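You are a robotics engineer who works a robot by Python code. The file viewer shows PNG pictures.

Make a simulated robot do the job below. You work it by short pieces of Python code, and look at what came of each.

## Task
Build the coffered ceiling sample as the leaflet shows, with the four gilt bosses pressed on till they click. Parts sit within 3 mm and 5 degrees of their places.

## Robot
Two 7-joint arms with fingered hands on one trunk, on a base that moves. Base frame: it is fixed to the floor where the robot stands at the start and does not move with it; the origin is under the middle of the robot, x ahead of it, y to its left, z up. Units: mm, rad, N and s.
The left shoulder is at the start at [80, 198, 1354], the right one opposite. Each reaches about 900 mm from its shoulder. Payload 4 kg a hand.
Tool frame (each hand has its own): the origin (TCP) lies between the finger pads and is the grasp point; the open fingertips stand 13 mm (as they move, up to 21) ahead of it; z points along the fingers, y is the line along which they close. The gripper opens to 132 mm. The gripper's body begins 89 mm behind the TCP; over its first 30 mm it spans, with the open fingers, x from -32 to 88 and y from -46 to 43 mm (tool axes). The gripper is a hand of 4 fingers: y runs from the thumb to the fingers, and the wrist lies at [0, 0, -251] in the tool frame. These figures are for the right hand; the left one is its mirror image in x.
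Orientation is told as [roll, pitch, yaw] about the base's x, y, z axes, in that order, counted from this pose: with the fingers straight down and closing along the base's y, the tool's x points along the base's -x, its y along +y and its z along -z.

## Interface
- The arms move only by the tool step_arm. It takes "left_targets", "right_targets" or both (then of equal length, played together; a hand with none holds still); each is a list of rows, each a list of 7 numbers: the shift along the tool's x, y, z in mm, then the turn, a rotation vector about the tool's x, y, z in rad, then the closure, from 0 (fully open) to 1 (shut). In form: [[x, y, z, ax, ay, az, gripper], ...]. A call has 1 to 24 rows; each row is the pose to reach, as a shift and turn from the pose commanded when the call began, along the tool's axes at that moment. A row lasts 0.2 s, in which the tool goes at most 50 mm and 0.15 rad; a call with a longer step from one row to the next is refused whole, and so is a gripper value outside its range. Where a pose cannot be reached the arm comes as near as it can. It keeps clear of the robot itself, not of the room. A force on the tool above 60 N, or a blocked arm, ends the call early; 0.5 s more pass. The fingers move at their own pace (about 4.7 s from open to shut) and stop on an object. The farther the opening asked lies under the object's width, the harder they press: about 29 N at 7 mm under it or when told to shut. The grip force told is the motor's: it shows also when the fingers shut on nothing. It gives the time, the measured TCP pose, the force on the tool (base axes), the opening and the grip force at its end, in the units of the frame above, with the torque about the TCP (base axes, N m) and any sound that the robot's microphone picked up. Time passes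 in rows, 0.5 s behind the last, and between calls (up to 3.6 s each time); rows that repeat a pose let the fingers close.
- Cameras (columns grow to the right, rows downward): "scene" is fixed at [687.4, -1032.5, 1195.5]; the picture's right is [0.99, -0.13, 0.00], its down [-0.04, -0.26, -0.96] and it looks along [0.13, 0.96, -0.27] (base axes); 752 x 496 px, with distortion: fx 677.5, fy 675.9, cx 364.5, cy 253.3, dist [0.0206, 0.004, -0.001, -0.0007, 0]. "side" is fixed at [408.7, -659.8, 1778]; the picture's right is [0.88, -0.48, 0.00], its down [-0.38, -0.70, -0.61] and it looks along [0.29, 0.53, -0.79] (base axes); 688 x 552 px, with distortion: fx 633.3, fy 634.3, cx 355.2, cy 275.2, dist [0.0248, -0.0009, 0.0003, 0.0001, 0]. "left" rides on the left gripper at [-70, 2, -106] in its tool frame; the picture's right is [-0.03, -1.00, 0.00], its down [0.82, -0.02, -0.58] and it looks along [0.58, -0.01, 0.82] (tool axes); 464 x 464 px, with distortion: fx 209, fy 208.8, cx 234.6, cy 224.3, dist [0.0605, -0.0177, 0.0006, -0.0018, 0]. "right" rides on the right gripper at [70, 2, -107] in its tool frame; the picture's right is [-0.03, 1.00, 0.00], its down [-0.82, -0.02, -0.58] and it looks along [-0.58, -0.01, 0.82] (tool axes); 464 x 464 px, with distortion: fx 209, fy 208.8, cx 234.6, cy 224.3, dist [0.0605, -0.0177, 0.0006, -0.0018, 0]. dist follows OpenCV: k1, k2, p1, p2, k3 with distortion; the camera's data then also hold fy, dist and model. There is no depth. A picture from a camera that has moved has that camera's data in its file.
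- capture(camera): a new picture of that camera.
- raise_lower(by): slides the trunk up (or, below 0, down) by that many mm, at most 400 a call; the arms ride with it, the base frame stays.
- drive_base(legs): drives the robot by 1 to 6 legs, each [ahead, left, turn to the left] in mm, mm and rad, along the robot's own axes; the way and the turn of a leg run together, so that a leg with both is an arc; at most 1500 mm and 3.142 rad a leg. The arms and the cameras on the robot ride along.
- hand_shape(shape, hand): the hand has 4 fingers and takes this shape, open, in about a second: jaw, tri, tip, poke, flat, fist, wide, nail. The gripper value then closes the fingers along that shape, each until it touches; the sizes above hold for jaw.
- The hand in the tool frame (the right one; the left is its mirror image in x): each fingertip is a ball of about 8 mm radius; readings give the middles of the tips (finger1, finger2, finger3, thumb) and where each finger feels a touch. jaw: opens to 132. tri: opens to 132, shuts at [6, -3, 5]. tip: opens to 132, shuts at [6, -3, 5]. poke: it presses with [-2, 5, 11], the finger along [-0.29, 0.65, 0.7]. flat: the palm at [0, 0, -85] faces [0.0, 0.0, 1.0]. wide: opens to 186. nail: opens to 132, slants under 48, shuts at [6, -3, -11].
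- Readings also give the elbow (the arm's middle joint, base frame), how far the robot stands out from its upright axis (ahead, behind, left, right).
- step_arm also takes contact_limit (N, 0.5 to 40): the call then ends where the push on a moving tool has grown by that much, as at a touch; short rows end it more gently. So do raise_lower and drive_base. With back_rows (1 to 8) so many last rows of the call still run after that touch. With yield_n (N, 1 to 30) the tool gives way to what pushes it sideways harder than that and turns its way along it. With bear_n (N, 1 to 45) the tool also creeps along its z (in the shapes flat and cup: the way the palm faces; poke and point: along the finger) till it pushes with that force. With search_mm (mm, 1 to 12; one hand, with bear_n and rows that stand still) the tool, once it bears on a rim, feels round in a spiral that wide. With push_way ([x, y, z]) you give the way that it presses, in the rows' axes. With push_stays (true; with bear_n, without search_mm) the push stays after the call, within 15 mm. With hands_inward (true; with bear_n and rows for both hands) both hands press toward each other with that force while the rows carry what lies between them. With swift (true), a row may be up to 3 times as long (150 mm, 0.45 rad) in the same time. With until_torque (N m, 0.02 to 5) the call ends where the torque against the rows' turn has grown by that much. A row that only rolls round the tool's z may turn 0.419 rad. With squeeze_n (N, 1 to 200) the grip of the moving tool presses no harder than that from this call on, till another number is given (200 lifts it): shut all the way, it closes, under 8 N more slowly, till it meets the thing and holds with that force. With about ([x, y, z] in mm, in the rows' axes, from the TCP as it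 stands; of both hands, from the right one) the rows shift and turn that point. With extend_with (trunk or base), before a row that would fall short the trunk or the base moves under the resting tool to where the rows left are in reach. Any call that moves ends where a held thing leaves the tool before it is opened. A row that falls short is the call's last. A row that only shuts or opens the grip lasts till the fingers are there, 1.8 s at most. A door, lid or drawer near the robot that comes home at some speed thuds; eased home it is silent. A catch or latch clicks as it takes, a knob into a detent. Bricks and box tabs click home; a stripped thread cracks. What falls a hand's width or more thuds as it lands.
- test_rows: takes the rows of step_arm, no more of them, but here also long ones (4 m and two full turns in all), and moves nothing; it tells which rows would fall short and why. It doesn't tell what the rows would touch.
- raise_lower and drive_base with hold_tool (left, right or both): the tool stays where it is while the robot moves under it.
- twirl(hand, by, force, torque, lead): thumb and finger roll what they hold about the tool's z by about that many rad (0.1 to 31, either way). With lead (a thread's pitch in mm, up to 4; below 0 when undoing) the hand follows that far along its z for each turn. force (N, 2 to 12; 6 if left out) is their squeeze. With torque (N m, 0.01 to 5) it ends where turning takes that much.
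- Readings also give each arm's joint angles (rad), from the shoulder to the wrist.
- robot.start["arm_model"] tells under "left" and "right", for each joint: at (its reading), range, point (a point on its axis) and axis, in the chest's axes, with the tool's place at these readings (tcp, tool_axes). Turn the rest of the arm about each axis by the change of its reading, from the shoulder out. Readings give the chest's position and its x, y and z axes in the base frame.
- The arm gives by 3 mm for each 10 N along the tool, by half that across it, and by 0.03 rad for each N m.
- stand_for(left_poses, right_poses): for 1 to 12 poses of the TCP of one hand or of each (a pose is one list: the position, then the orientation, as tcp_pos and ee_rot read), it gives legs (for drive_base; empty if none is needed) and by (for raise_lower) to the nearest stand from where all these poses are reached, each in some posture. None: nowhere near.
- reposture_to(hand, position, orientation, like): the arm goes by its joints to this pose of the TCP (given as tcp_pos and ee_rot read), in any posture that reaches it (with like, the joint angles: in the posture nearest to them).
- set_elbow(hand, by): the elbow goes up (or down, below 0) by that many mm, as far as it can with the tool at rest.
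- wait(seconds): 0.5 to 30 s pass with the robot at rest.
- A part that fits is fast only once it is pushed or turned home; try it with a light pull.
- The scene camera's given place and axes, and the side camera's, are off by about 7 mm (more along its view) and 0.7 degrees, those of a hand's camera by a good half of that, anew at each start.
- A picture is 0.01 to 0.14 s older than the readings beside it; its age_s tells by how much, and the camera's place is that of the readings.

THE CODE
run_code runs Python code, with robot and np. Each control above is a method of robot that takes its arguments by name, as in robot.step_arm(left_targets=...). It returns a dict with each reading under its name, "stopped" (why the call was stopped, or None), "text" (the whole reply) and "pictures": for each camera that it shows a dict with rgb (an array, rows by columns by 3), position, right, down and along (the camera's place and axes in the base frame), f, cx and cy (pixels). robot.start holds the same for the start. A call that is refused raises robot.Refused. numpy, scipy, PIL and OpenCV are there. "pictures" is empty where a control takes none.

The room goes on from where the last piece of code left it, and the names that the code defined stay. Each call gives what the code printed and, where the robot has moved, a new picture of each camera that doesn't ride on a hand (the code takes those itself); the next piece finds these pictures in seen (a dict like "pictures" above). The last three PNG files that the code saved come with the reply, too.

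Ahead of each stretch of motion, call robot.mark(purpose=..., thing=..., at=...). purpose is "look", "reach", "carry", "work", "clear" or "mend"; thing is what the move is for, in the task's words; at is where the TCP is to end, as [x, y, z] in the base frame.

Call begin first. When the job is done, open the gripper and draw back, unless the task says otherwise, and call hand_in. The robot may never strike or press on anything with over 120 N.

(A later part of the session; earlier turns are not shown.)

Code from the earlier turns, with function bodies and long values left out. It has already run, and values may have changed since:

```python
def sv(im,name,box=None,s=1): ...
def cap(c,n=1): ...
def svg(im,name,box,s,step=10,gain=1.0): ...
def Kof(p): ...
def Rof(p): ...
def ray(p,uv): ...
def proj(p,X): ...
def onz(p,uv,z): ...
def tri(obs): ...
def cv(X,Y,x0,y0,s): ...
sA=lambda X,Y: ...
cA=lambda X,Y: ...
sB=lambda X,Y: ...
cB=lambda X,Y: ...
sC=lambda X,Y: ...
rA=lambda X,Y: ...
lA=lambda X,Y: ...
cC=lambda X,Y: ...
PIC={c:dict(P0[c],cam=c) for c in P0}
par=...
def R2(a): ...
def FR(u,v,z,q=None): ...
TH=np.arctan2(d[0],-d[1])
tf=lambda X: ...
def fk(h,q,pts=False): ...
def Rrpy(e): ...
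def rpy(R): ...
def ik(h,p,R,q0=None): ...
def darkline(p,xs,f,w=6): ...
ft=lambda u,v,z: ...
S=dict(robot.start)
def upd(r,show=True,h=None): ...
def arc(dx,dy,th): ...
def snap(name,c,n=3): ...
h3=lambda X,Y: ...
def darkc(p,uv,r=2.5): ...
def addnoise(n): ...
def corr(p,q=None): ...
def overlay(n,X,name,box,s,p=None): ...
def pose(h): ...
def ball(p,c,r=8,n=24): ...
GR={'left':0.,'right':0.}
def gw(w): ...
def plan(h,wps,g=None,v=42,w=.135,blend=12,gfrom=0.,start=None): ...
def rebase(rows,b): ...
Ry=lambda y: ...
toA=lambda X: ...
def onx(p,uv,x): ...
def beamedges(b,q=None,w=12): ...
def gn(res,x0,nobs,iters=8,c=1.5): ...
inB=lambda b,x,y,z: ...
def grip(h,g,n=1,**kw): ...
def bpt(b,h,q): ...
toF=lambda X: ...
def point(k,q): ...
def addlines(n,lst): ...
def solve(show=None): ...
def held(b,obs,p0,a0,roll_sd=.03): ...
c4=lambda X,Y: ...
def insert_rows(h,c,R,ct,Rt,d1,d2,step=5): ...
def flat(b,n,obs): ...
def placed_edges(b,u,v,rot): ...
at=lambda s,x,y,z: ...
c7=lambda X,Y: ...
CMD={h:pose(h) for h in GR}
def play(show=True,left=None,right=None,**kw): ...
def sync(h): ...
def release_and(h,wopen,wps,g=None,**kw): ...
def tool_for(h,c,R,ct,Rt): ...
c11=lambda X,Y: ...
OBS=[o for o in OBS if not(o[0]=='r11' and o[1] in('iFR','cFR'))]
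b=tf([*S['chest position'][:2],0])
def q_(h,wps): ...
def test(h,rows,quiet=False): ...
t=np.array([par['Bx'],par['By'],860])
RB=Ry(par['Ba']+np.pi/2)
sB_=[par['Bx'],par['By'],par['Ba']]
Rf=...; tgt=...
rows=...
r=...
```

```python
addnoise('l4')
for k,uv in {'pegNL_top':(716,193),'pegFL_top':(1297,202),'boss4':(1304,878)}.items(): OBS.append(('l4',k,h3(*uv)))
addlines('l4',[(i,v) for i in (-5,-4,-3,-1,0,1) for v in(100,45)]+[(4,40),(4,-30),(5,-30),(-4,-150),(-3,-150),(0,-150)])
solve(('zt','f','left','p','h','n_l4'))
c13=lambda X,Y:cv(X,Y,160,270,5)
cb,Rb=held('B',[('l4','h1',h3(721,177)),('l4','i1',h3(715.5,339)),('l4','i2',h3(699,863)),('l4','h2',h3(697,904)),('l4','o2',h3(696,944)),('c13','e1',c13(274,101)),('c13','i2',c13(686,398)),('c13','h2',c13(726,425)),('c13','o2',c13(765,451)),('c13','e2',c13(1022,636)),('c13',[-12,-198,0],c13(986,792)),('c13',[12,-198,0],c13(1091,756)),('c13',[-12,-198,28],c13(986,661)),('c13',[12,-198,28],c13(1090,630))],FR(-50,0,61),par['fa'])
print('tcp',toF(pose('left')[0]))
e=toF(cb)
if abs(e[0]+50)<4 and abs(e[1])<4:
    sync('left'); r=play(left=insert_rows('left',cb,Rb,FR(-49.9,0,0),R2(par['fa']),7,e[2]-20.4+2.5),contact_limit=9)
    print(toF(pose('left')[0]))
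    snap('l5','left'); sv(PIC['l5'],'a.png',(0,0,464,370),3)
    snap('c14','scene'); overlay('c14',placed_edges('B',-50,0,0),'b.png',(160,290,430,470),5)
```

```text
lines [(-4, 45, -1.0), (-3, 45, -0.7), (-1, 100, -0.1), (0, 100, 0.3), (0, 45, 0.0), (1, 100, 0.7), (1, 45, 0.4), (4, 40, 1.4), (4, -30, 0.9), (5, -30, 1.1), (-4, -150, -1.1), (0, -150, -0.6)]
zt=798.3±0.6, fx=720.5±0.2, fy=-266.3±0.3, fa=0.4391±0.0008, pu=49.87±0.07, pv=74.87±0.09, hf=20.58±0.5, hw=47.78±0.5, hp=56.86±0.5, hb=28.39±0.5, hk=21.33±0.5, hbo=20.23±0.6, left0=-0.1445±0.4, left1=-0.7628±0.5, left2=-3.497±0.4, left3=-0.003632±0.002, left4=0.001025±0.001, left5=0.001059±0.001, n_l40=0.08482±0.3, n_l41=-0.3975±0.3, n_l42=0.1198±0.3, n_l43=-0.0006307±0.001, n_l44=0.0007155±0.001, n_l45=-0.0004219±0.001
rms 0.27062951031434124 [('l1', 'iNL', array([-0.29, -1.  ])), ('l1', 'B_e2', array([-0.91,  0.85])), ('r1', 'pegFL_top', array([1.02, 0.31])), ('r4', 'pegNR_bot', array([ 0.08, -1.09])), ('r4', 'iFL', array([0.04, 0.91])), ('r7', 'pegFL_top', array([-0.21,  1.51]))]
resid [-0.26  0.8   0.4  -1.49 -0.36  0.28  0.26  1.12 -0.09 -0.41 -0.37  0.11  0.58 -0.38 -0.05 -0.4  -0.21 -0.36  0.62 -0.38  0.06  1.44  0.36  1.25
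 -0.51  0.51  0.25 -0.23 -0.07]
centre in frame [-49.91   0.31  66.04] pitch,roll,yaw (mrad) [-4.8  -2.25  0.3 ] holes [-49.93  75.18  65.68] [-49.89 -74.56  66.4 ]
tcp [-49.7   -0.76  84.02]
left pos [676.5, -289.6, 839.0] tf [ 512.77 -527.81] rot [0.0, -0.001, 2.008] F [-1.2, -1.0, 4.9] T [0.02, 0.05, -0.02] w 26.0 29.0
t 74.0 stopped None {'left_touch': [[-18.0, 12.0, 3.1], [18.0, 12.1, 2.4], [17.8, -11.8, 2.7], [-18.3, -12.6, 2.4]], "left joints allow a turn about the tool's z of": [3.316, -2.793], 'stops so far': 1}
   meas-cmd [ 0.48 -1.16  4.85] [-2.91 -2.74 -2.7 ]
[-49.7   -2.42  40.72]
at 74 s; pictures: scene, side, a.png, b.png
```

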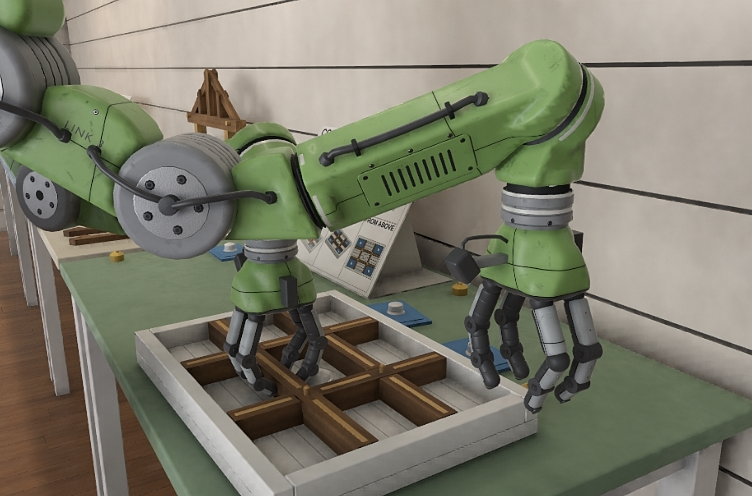

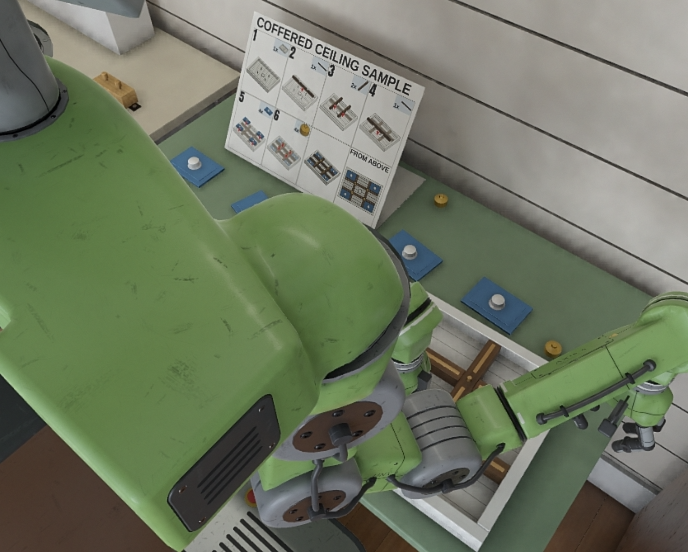

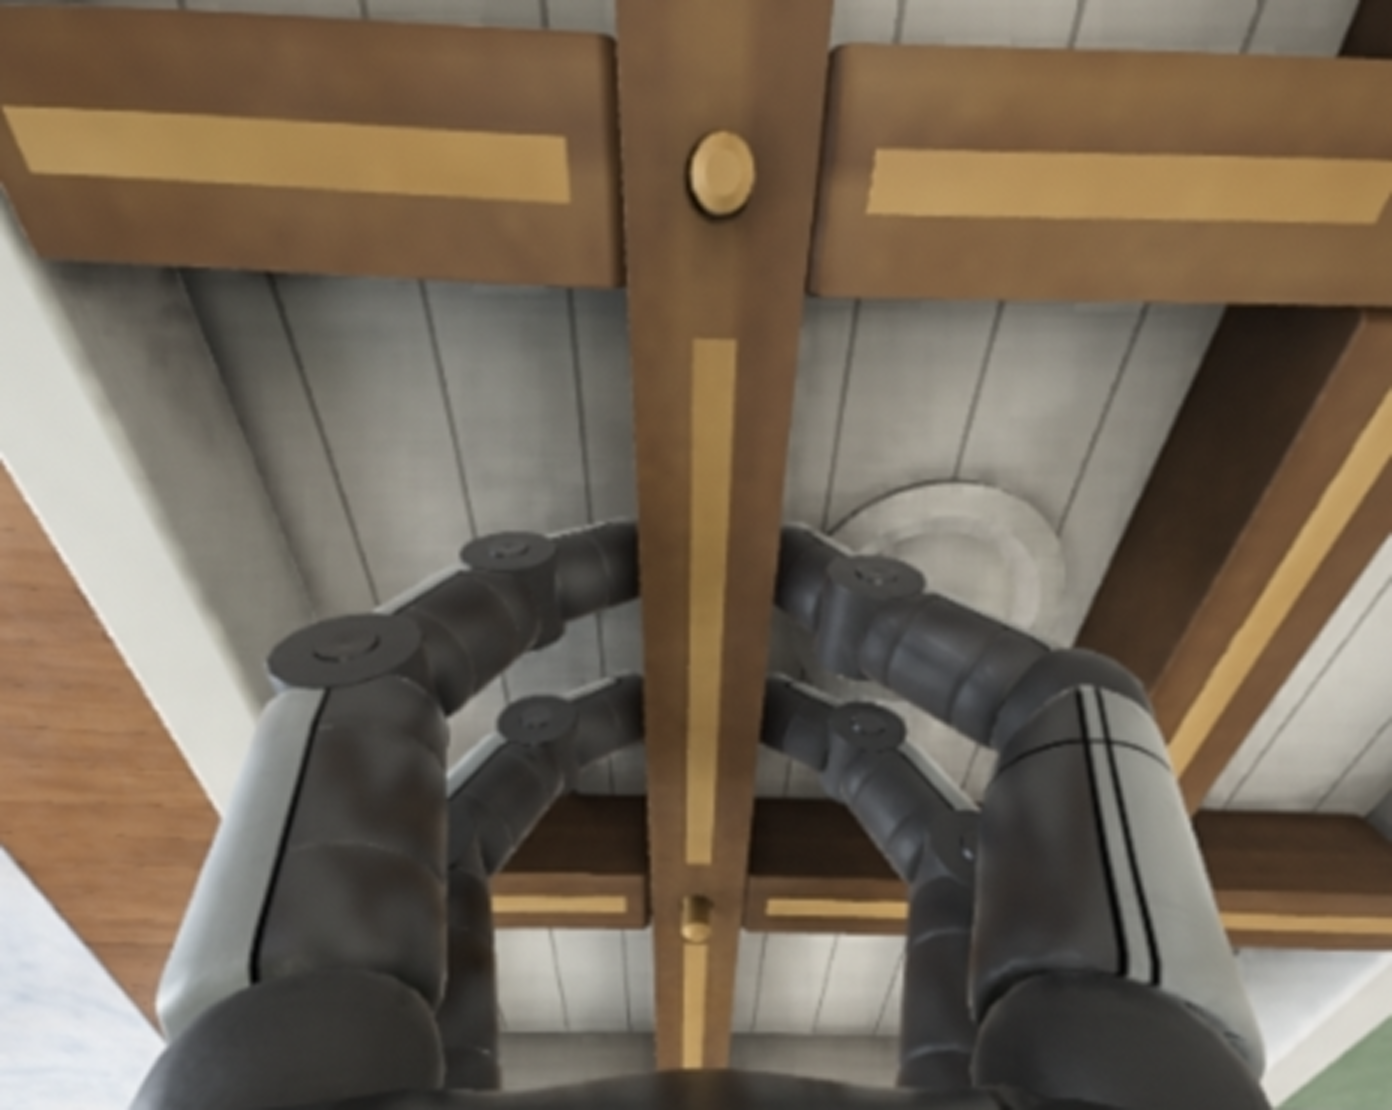

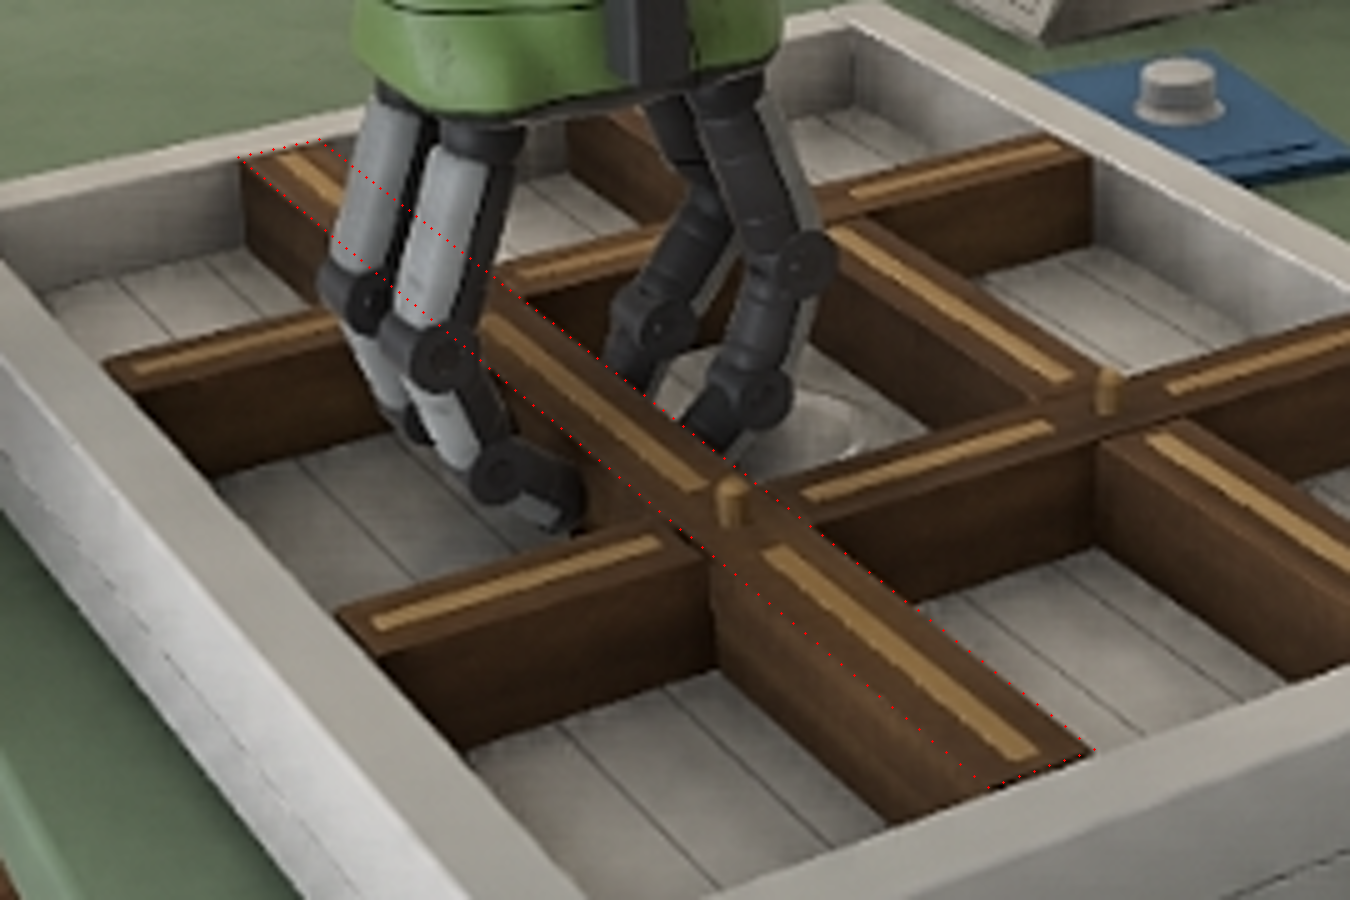

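```python
par.update(pa=36.,pb=54.,pt=5.,P1a=.4,P2a=.2,P3a=.25,P4a=.38)
_point4=point
def point(k,q):
    if k[0]=='P':
        sg={'F':1,'N':-1,'L':1,'R':-1}; i=k[1]
        return np.array([q[f'knob{i}x'],q[f'knob{i}y'],q['zt']])+R2(q[f'P{i}a'])@np.array([sg[k[2]]*q['pa'],sg[k[3]]*q['pb'],q['pt']])
    return _point4(k,q)
for i,f,L in((1,sC,[(531,172),(659,83),(823,191),(693,284)]),(2,sC,[(855,376),(1007,301),(1142,457),(987,536)]),(3,sB,[(59,348),(189,249),(388,400),(259,503)]),(4,sB,[(481,601),(594,484),(839,644),(727,769)])):
    for c,uv in zip(('NL','FL','FR','NR'),L): OBS.append(('side',f'P{i}{c}',f(*uv)))
for n,d in(('l1',{'P2FL':(50,254),'P2FR':(341,348),'P2NR':(345,502),'P2NL':(91,432),'P3NL':(774,208),'P3NR':(1031,257)}),('r1',{'P4NR':(657,568),'P4NL':(856,571),'P4FL':(838,682),'P4FR':(659,677)}),('r2',{'P4FR':(899,36),'P4NR':(1271,45),'P4NL':(1069,562),'P3FL':(797,927)}),('r9',{'P4FR':(1231,344)}),('r4',{'P4NR':(77,167),'P4NL':(240,585)})):
    for k,uv in d.items(): OBS.append((n,k,h3(*uv)))
solve(('zt','p','P','knob','hk','boss'))
p_,R_=CMD['left']
rows=release_and('left',gw(34),[(p_+[0,0,50],R_),(p_+ft(10,45,80),R2(.15)@R_)],v=36,blend=8)
if 'every row' in test('left',rows):
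    robot.mark(purpose='clear',thing='long beam with notches down',at=list(map(float,p_+ft(10,45,80))))
    r=play(left=rows)
    robot.mark(purpose='reach',thing='first blue panel',at=[float(par['knob2x']),float(par['knob2y']),821])
    r=upd(robot.hand_shape(shape='tri',hand='left'),h='left'); GR['left']=0.; print(S['left_fingertips'])
snap('l6','left'); sv(PIC['l6'],'a.png',(0,0,464,370),3)
sv(PIC['c8'],'b.png',(435,325,555,405),10)
```

```text
zt=797.8±0.6, pu=49.94±0.07, pv=74.98±0.09, hk=21.76±0.5, knob1x=579.8±0.5, knob1y=427.7±0.8, knob2x=650.1±0.3, knob2y=230.2±0.4, knob3x=867.7±0.3, knob3y=-13.59±0.3, knob4x=949.0±0.3, knob4y=-192.3±0.3, boss1x=345.4±0.6, boss1y=415.9±0.8, boss2x=624.8±0.4, boss2y=-6.788±0.4, boss3x=1002.1±0.4, boss3y=80.18±0.7, boss4x=978.6±0.5, boss4y=-316.6±0.5, pa=37.03±0.09, pb=54.6±0.1, pt=6.152±0.5, P1a=0.3734±0.006, P2a=0.1192±0.003, P3a=0.2754±0.003, P4a=0.3391±0.002
rms 0.3264309283800431 [('l1', 'knob3', array([0.11, 1.34])), ('l1', 'B_e2', array([-0.81,  0.95])), ('l1', 'P3NR', array([ 0.17, -1.73])), ('r1', 'pegFR_top', array([-0.96, -0.09])), ('r1', 'pegFL_top', array([0.93, 0.35])), ('r1', 'P4FL', array([-0.99, -0.82])), ('r2', 'P4NL', array([-1.  , -1.33])), ('r4', 'iFL', array([0.1 , 1.24])), ('r4', 'P4NR', array([-1.3 , -0.13])), ('r4', 'P4NL', array([ 1.08, -0.7 ])), ('r7', 'pegFL_top', array([-0.3,  1.6])), ('r9', 'P4FR', array([1.25, 0.83]))]
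6 every row is in reach
left pos [667.5, -243.6, 915.9] tf [ 522.18 -481.9 ] rot [0.004, 0.0, 2.155] F [-0.2, 0.7, 0.8] T [0.03, 0.04, 0.01] w 33.6 0.0
t 76.9 stopped None {"left joints allow a turn about the tool's z of": [3.316, -3.142], 'stops so far': 1}
   meas-cmd [-0.41 -0.54  1.75] [-5.53 -0.37 -5.69]
left pos [666.4, -244.0, 916.2] tf [ 521.01 -481.84] rot [0.004, 0.0, 2.155] F [-0.5, 1.1, -0.6] T [-0.02, 0.0, -0.01] w 124.7 0.0
t 77.8 stopped None {'stops so far': 1}
[[-18.0, 72.9, 6.2], [18.3, 72.5, 6.1], [17.8, -73.4, 6.1], [-19.3, -72.4, 6.0]]
at 78 s; pictures: scene, side, a.png, b.png
```

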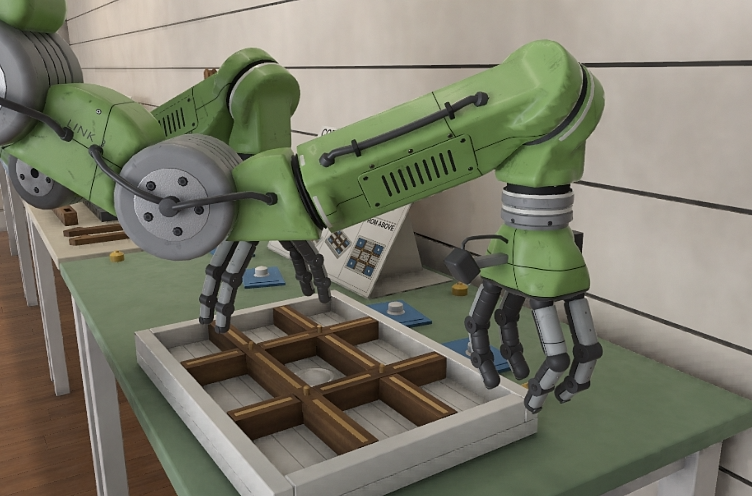

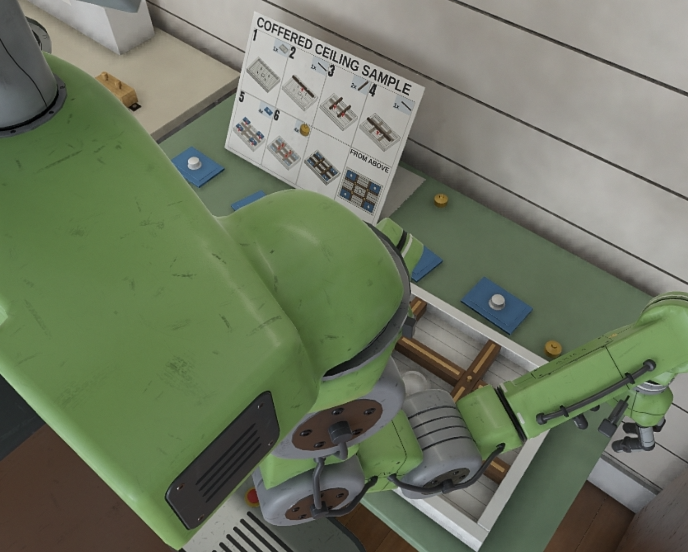

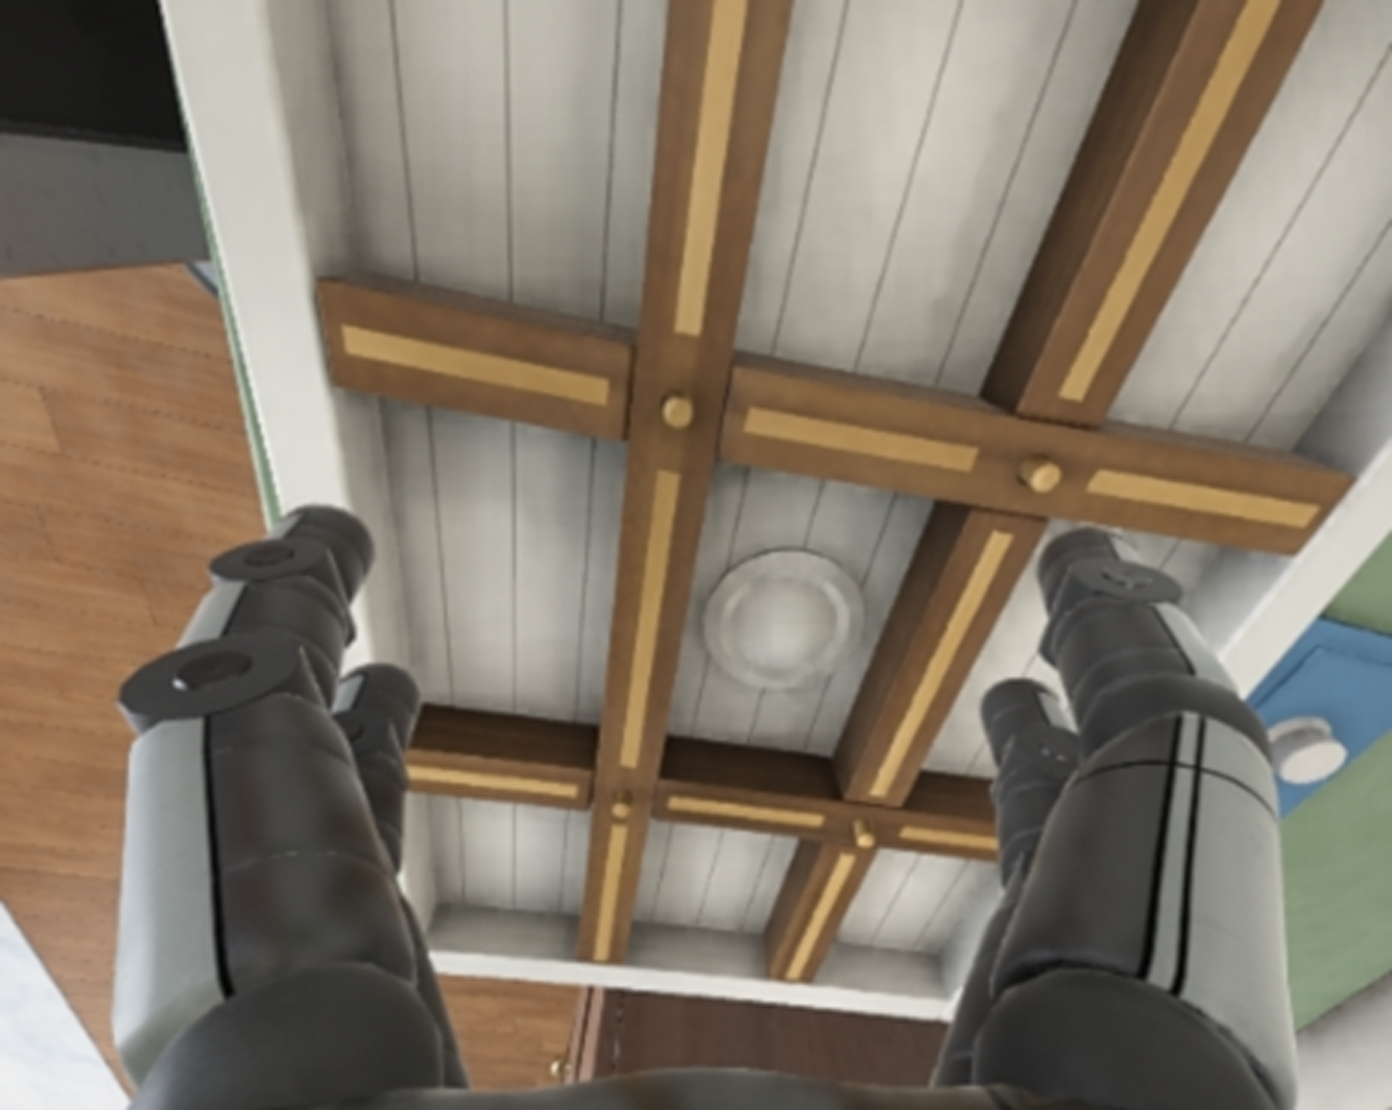

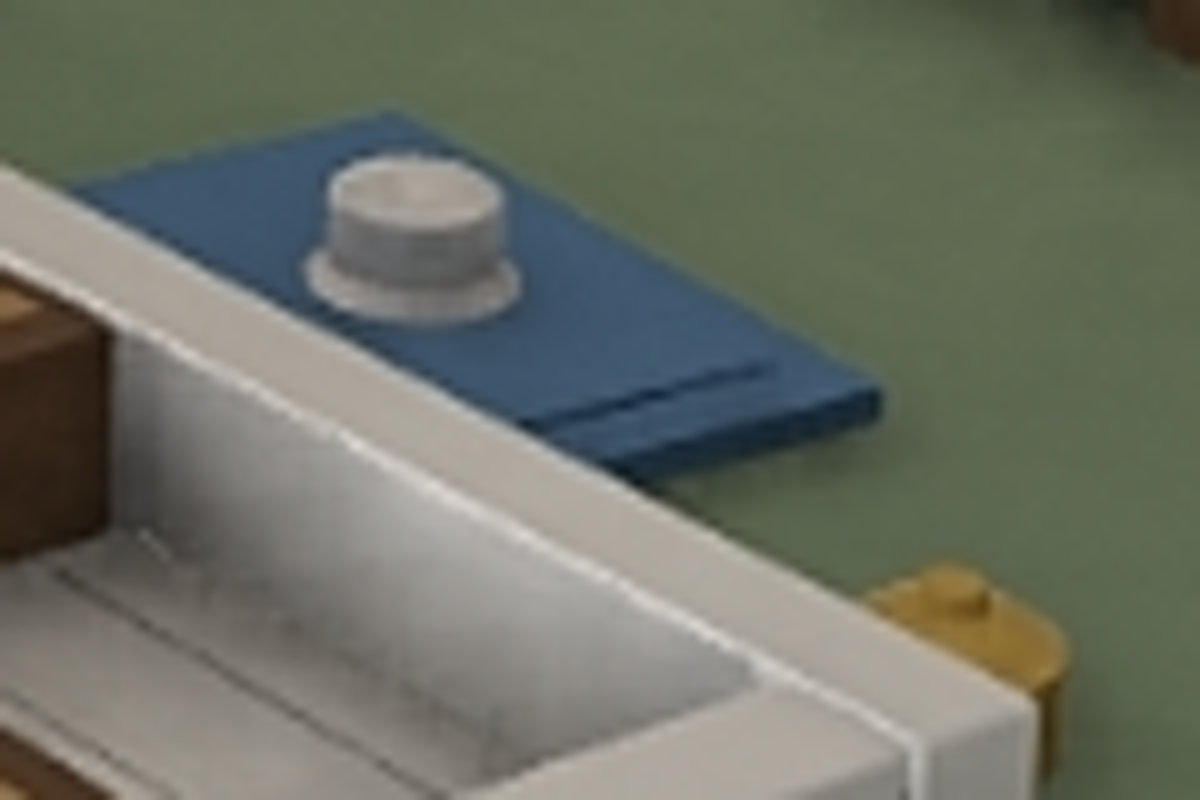

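```python
addnoise('l6')
for k,uv in {'pegNL_top':(678,412),'pegFL_top':(1045,477),'pegNR_top':(621,810),'pegFR_top':(866,840),'iNR':(424,952),'iFR':(948,998),'knob4':(1314,762)}.items(): OBS.append(('l6',k,h3(*uv)))
sync('left'); RP=Ry(par['P2a']+np.pi); t=np.array([par['knob2x'],par['knob2y'],852])-RP@np.array([-6,-3,0])
rows=plan('left',[(ft(620,-280,905),Ry(2.65)),(t+[0,-20,30],R2(-.05)@RP),(t,RP)],g=gw(36),v=38,blend=16)
if 'every row' in test('left',rows): play(left=rows); print(t,S['left_joint angles'],S['left_fingertips'])
snap('l7','left'); sv(PIC['l7'],'a.png',(0,0,464,370),3)
snap('c15','scene'); sv(PIC['c15'],'b.png',(190,200,340,300),8)
```

```text
15 every row is in reach
left pos [655.8, 227.1, 853.8] tf [692.68 -43.  ] rot [-0.001, 0.002, -3.02] F [-0.2, -0.4, -0.6] T [0.0, -0.01, -0.03] w 35.8 0.1
t 82.0 stopped None {"left joints allow a turn about the tool's z of": [3.316, -2.967], 'stops so far': 1}
   meas-cmd [-0.57 -0.86  1.8 ] [ 1.23 -1.87  2.41]
[656.37 227.96 852.  ] [0.353, 0.035, 0.557, 1.232, 2.306, 2.293, 0.11] [[-18.4, 25.5, 5.6], [18.0, 26.0, 4.7], [18.3, -26.2, 6.4], [-18.0, -25.1, 4.8]]
at 82 s; pictures: scene, side, a.png, b.png
```

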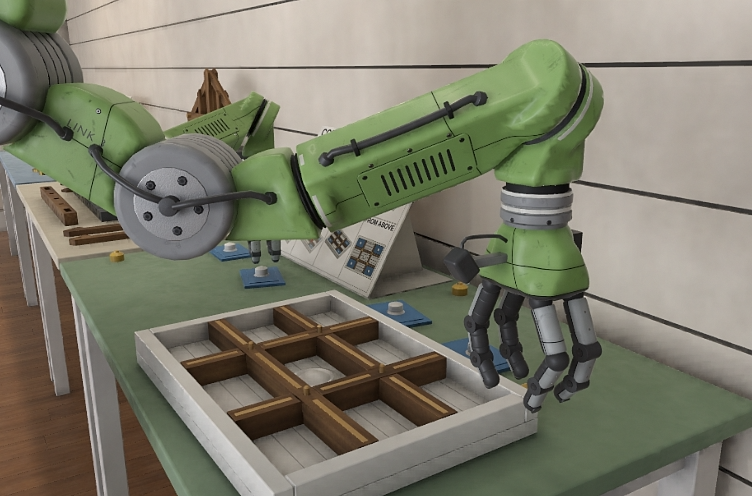

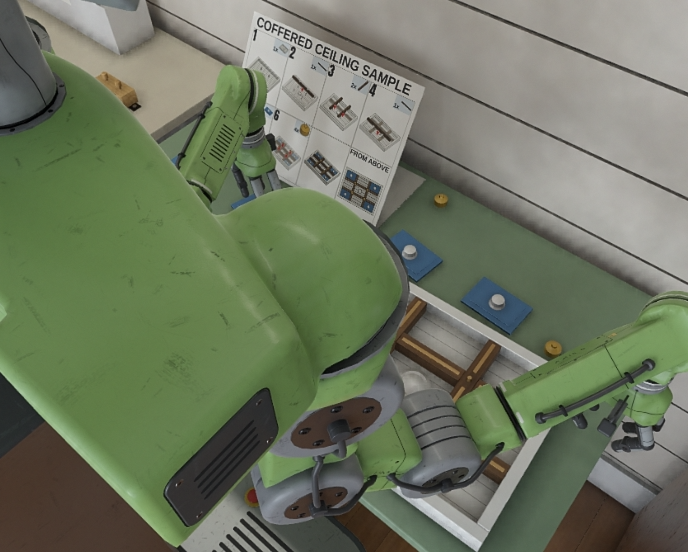

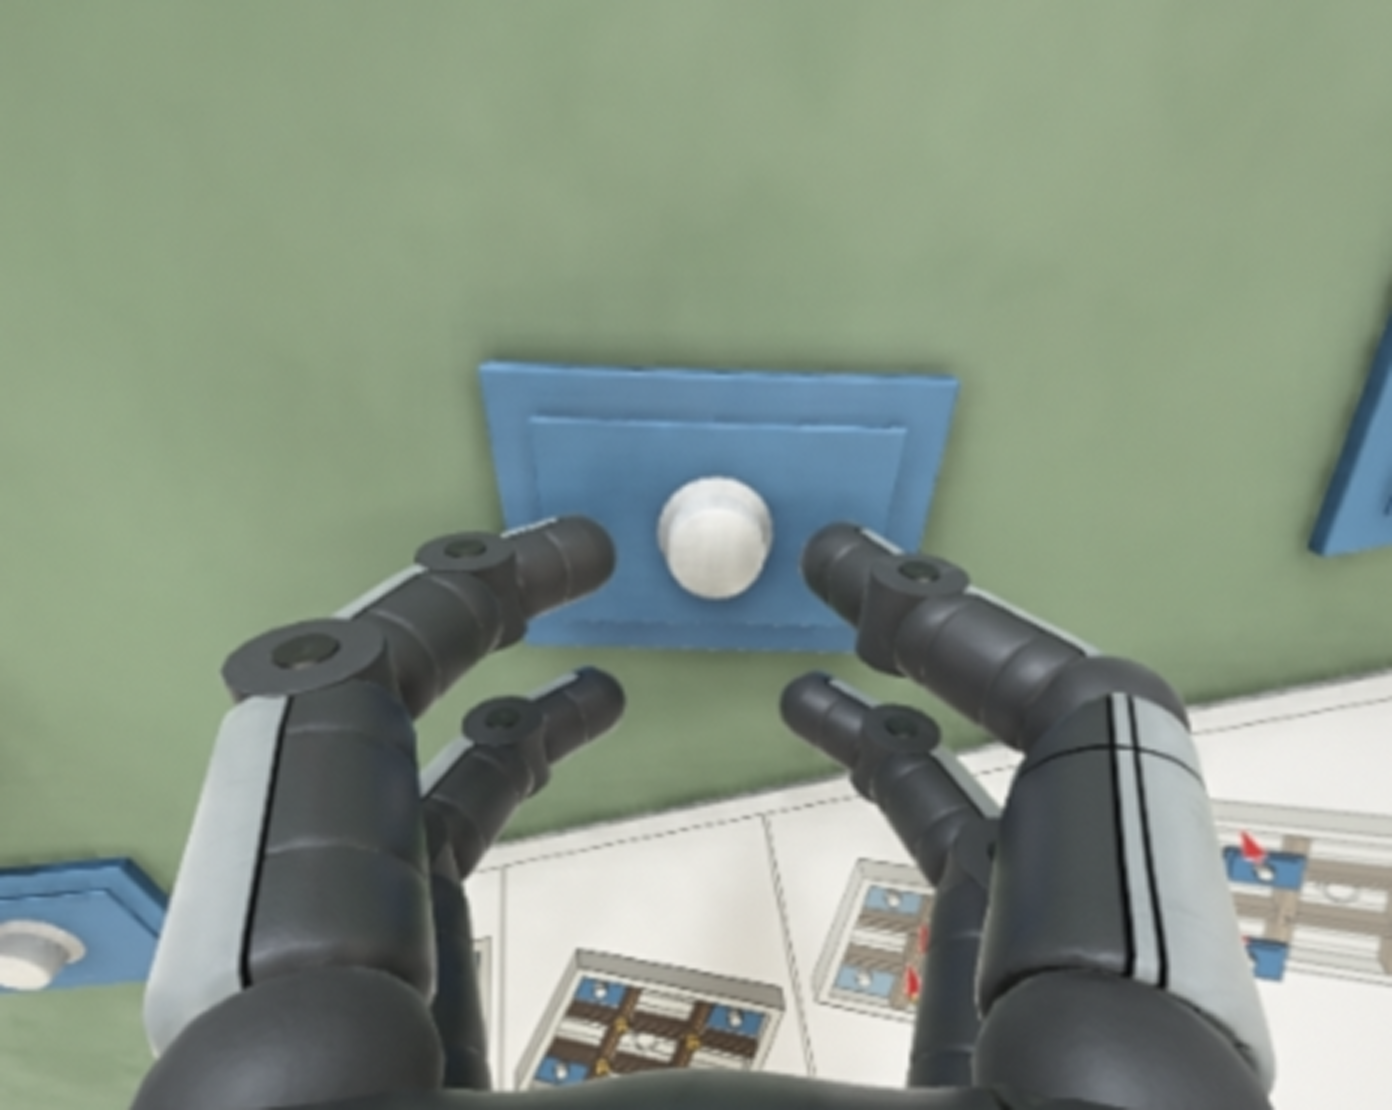

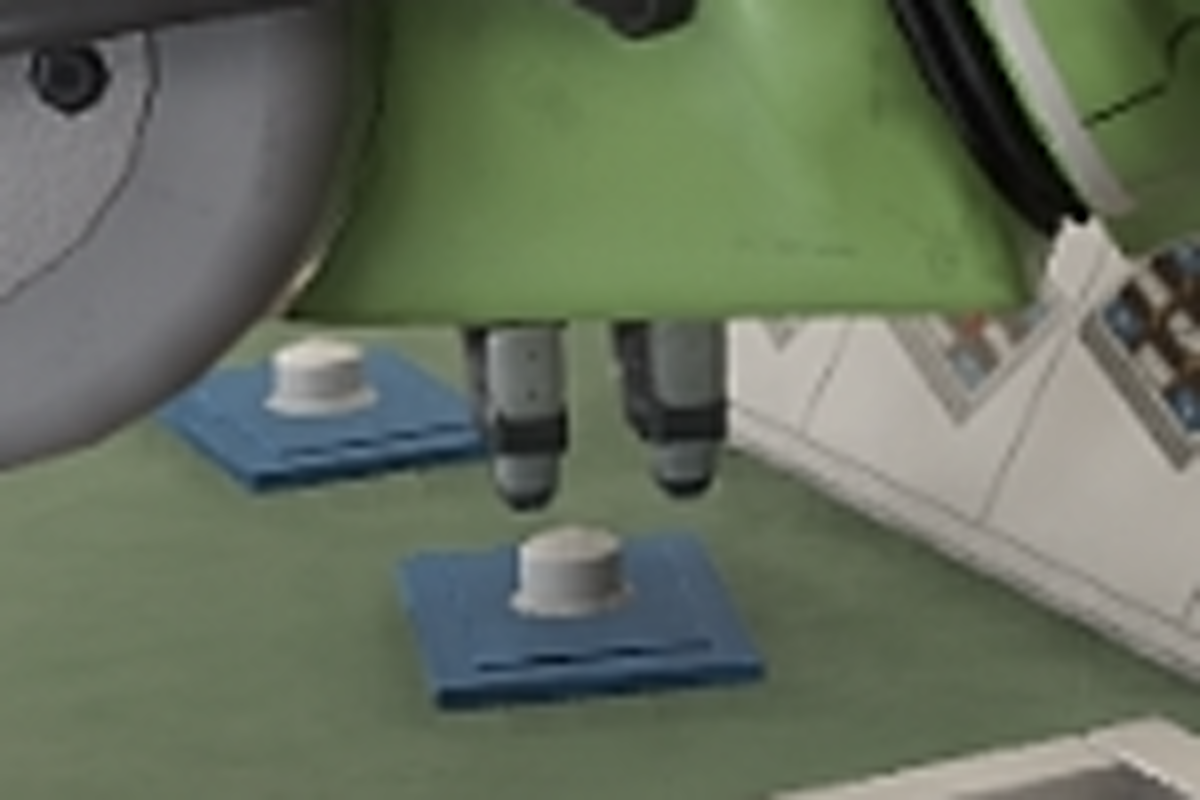

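```python
addnoise('l7')
par.update(qa=27.,qb=44.6,qt=7.5)
_point5=point
def point(k,q):
    if k[0]=='Q':
        sg={'F':1,'N':-1,'L':1,'R':-1}; i=k[1]
        return np.array([q[f'knob{i}x'],q[f'knob{i}y'],q['zt']])+R2(q[f'P{i}a'])@np.array([sg[k[2]]*q['qa'],sg[k[3]]*q['qb'],q['qt']])
    return _point5(k,q)
for n,d in(('l7',{'P2NR':(480,366),'P2NL':(959,381),'P2FR':(527,645),'Q2NR':(531,417),'Q2NL':(906,429),'knob2':(716,557),'P1FR':(1324,556)}),('r2',{'Q4FR':(937,107),'Q4NR':(1200,112)}),('r3',{'Q4FR':(1025,66)}),('r9',{'Q4FR':(1262,397)}),('l1',{'Q2FL':(80,290),'Q2FR':(315,362),'Q2NR':(320,477),'Q3NL':(804,177)}),('r4',{'Q4NR':(43,216),'Q4NL':(192,557)})):
    for k,uv in d.items(): OBS.append((n,k,h3(*uv)))
solve(('zt','f','p','q','P','knob','h','left','i'))
def dia(n,a,b,z): p=corr(PIC[n]); return np.linalg.norm(onz(p,h3(*a),par['zt']+z)-onz(p,h3(*b),par['zt']+z))
print('knob',dia('l7',(667,550),(766,552),20),'collar',dia('l7',(658,528),(773,530),9),'boss',dia('l1',(645,626),(697,627),14),dia('l3',(621,1028),(679,1030),14),dia('r9',(688,1027),(748,1027),14))
def circ(c,r,z,n=40): return [[c[0]+r*np.cos(t),c[1]+r*np.sin(t),par['zt']+z] for t in np.linspace(0,2*np.pi,n,endpoint=False)]
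xy=lambda k:np.array([par[k+'x'],par[k+'y']])
overlay('r3',circ(xy('knob4'),12,20)+circ(xy('knob4'),15,8),'a.png',(320,90,420,180),8)
overlay('c8',circ(xy('knob4'),12,20)+circ(xy('knob4'),15,8)+circ(xy('boss3'),13,0,24)+circ(xy('boss3'),13,12,24),'b.png',(440,275,500,365),12)
overlay('left',circ(xy('boss1'),13,0,24)+circ(xy('boss1'),13,12,24),'c.png',(15,120,65,165),14)
```

```text
zt=797.8±0.5, fx=720.5±0.2, fy=-266.6±0.2, fa=0.4382±0.0006, pu=49.91±0.07, pv=74.96±0.08, iu=138.0±0.2, iv=199.4±0.2, hf=21.05±0.5, hw=48.09±0.5, hp=57.26±0.5, hb=28.68±0.5, hk=21.95±0.5, hbo=20.4±0.6, knob1x=579.7±0.4, knob1y=427.9±0.6, knob2x=649.9±0.3, knob2y=230.2±0.3, knob3x=867.7±0.2, knob3y=-13.51±0.3, knob4x=949.2±0.2, knob4y=-192.3±0.3, left0=-0.547±0.3, left1=-0.629±0.4, left2=-3.411±0.3, left3=-0.002399±0.001, left4=0.0004462±0.001, left5=0.000865±0.001, pa=37.18±0.08, pb=54.54±0.08, pt=6.18±0.5, P1a=0.376±0.005, P2a=0.1213±0.002, P3a=0.2747±0.003, P4a=0.3387±0.001, qa=26.93±0.09, qb=44.28±0.09, qt=7.682±0.5
rms 0.33941254092726253 [('l1', 'knob3', array([0.37, 1.03])), ('l1', 'iNL', array([-0.35, -0.95])), ('l1', 'P3NR', array([ 0.22, -1.72])), ('l6', 'iNR', array([-0.97, -1.21])), ('r1', 'pegFR_top', array([-0.9, -0.1])), ('r1', 'P4FL', array([-1.05, -0.7 ])), ('r2', 'P4NL', array([-0.93, -1.47])), ('r3', 'knob4', array([-0.39,  1.12])), ('r4', 'iFL', array([0.1 , 1.67])), ('r4', 'P4NR', array([-1.9 , -0.04])), ('r7', 'pegFL_top', array([-0.31,  1.46])), ('r9', 'P4FR', array([1.31, 0.57]))]
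knob 24.47585257758722 collar 29.916211498373706 boss 29.91386091194825 28.79931366413023 28.34160255523286
at 82 s; pictures: a.png, b.png, c.png
```

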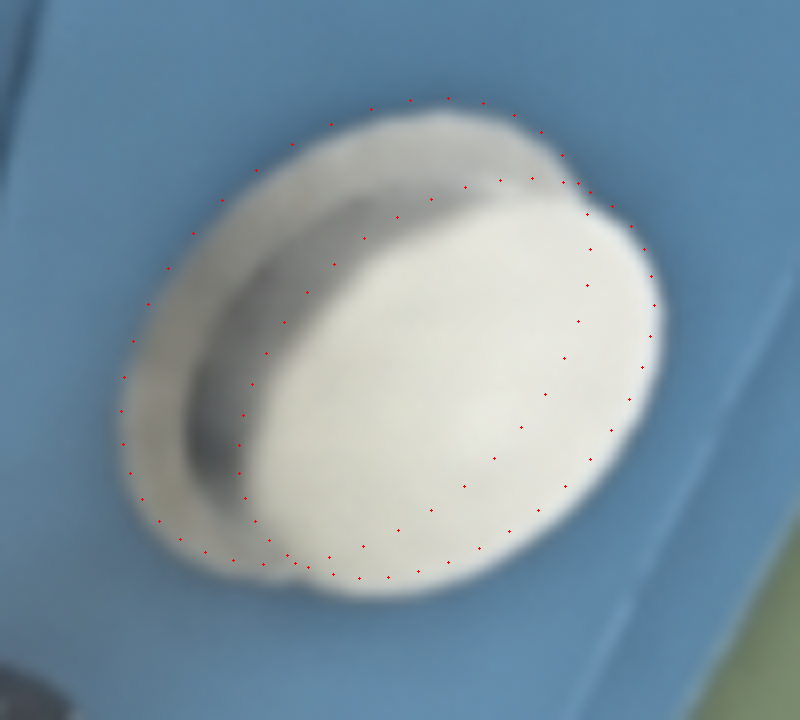

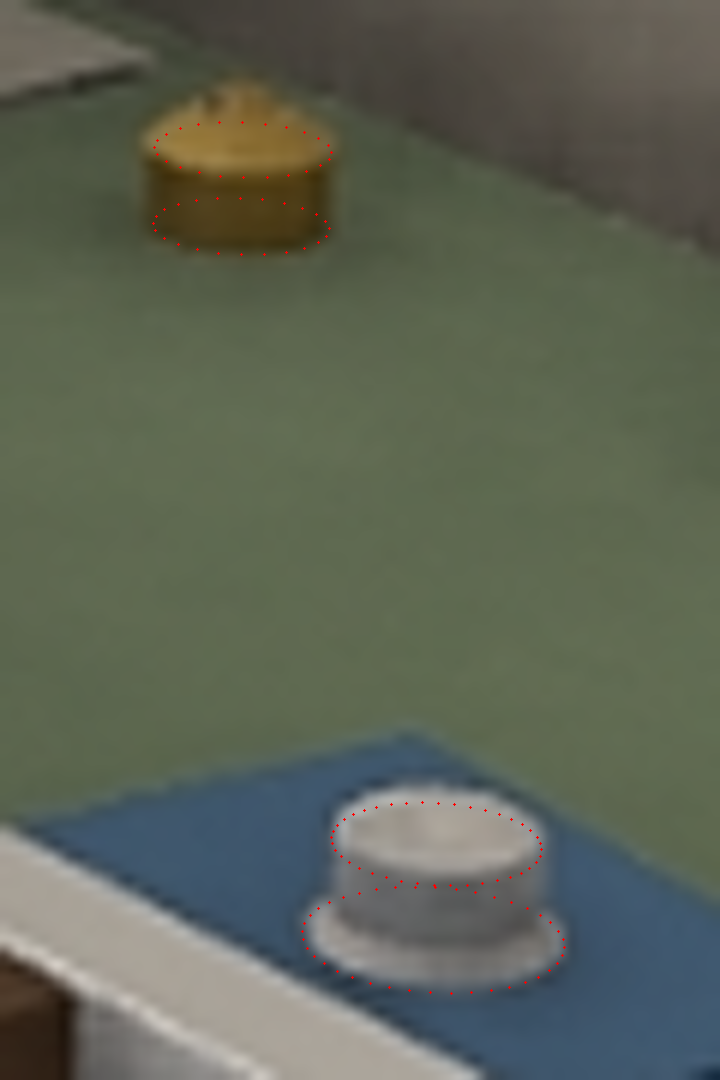

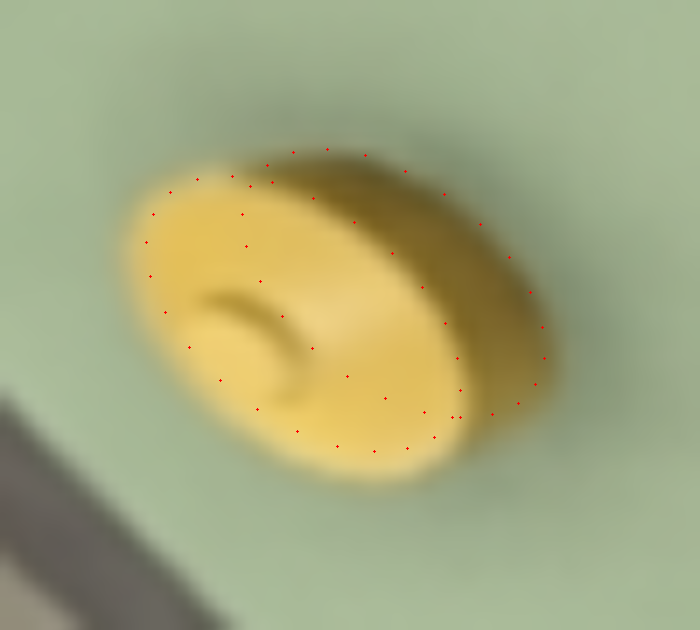

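```python
sync('left'); RP=Ry(par['P2a']+np.pi); k=xy('knob2')
r=play(left=plan('left',[(np.r_[k,841],RP),(np.r_[k,819.3],RP)],g=gw(18),v=8,blend=2),contact_limit=3)
print(k,S['left_fingertips'])
r=grip('left',1.0,1); print(S['left_fingertips'])
snap('l8','left'); sv(PIC['l8'],'a.png',(0,0,464,370),3)
```

```text
left pos [650.6, 233.2, 822.1] tf [690.23 -35.37] rot [-0.001, 0.002, -3.02] F [0.9, 0.0, 1.2] T [-0.03, 0.03, 0.04] w 17.2 0.1
t 84.3 stopped stopped in row 7 (left hand): the force on the tool changed by as much as was asked; the commanded pose now lies on the row's line, as far along as the tool got {'left_touch': [None, [16.9, 16.3, 15.9], None, None], "left joints allow a turn about the tool's z of": [3.316, -2.793], 'stops so far': 1, 'stopped in row 7 (left hand)': "the force on the tool changed by as much as was asked; the commanded pose now lies on the row's line, as far along as the tool got"}
   meas-cmd [0. 0. 0.] [0. 0. 0.]
[649.86 230.21] [[-18.5, 15.9, 4.6], [18.1, 17.7, 5.9], [17.6, -16.3, 5.2], [-17.6, -17.6, 4.4]]
left pos [650.4, 233.0, 822.3] tf [689.96 -35.48] rot [-0.001, 0.002, -3.02] F [0.9, -0.7, 0.2] T [0.01, -0.04, -0.01] w 0.0 20.2
t 86.0 stopped None {'left_mean force': [-0.02, -0.29, 1.26], 'right_mean force': [0.02, -0.06, 0.14], "left joints allow a turn about the tool's z of": [3.316, -2.793], 'stops so far': 1}
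   meas-cmd [-0.2 -0.2  0.2] [0. 0. 0.]
[[-18.0, 6.1, 4.6], [18.0, 3.6, 4.7], [17.3, -4.9, 4.0], [-19.3, -3.1, 5.3]]
at 86 s; pictures: scene, side, a.png
```

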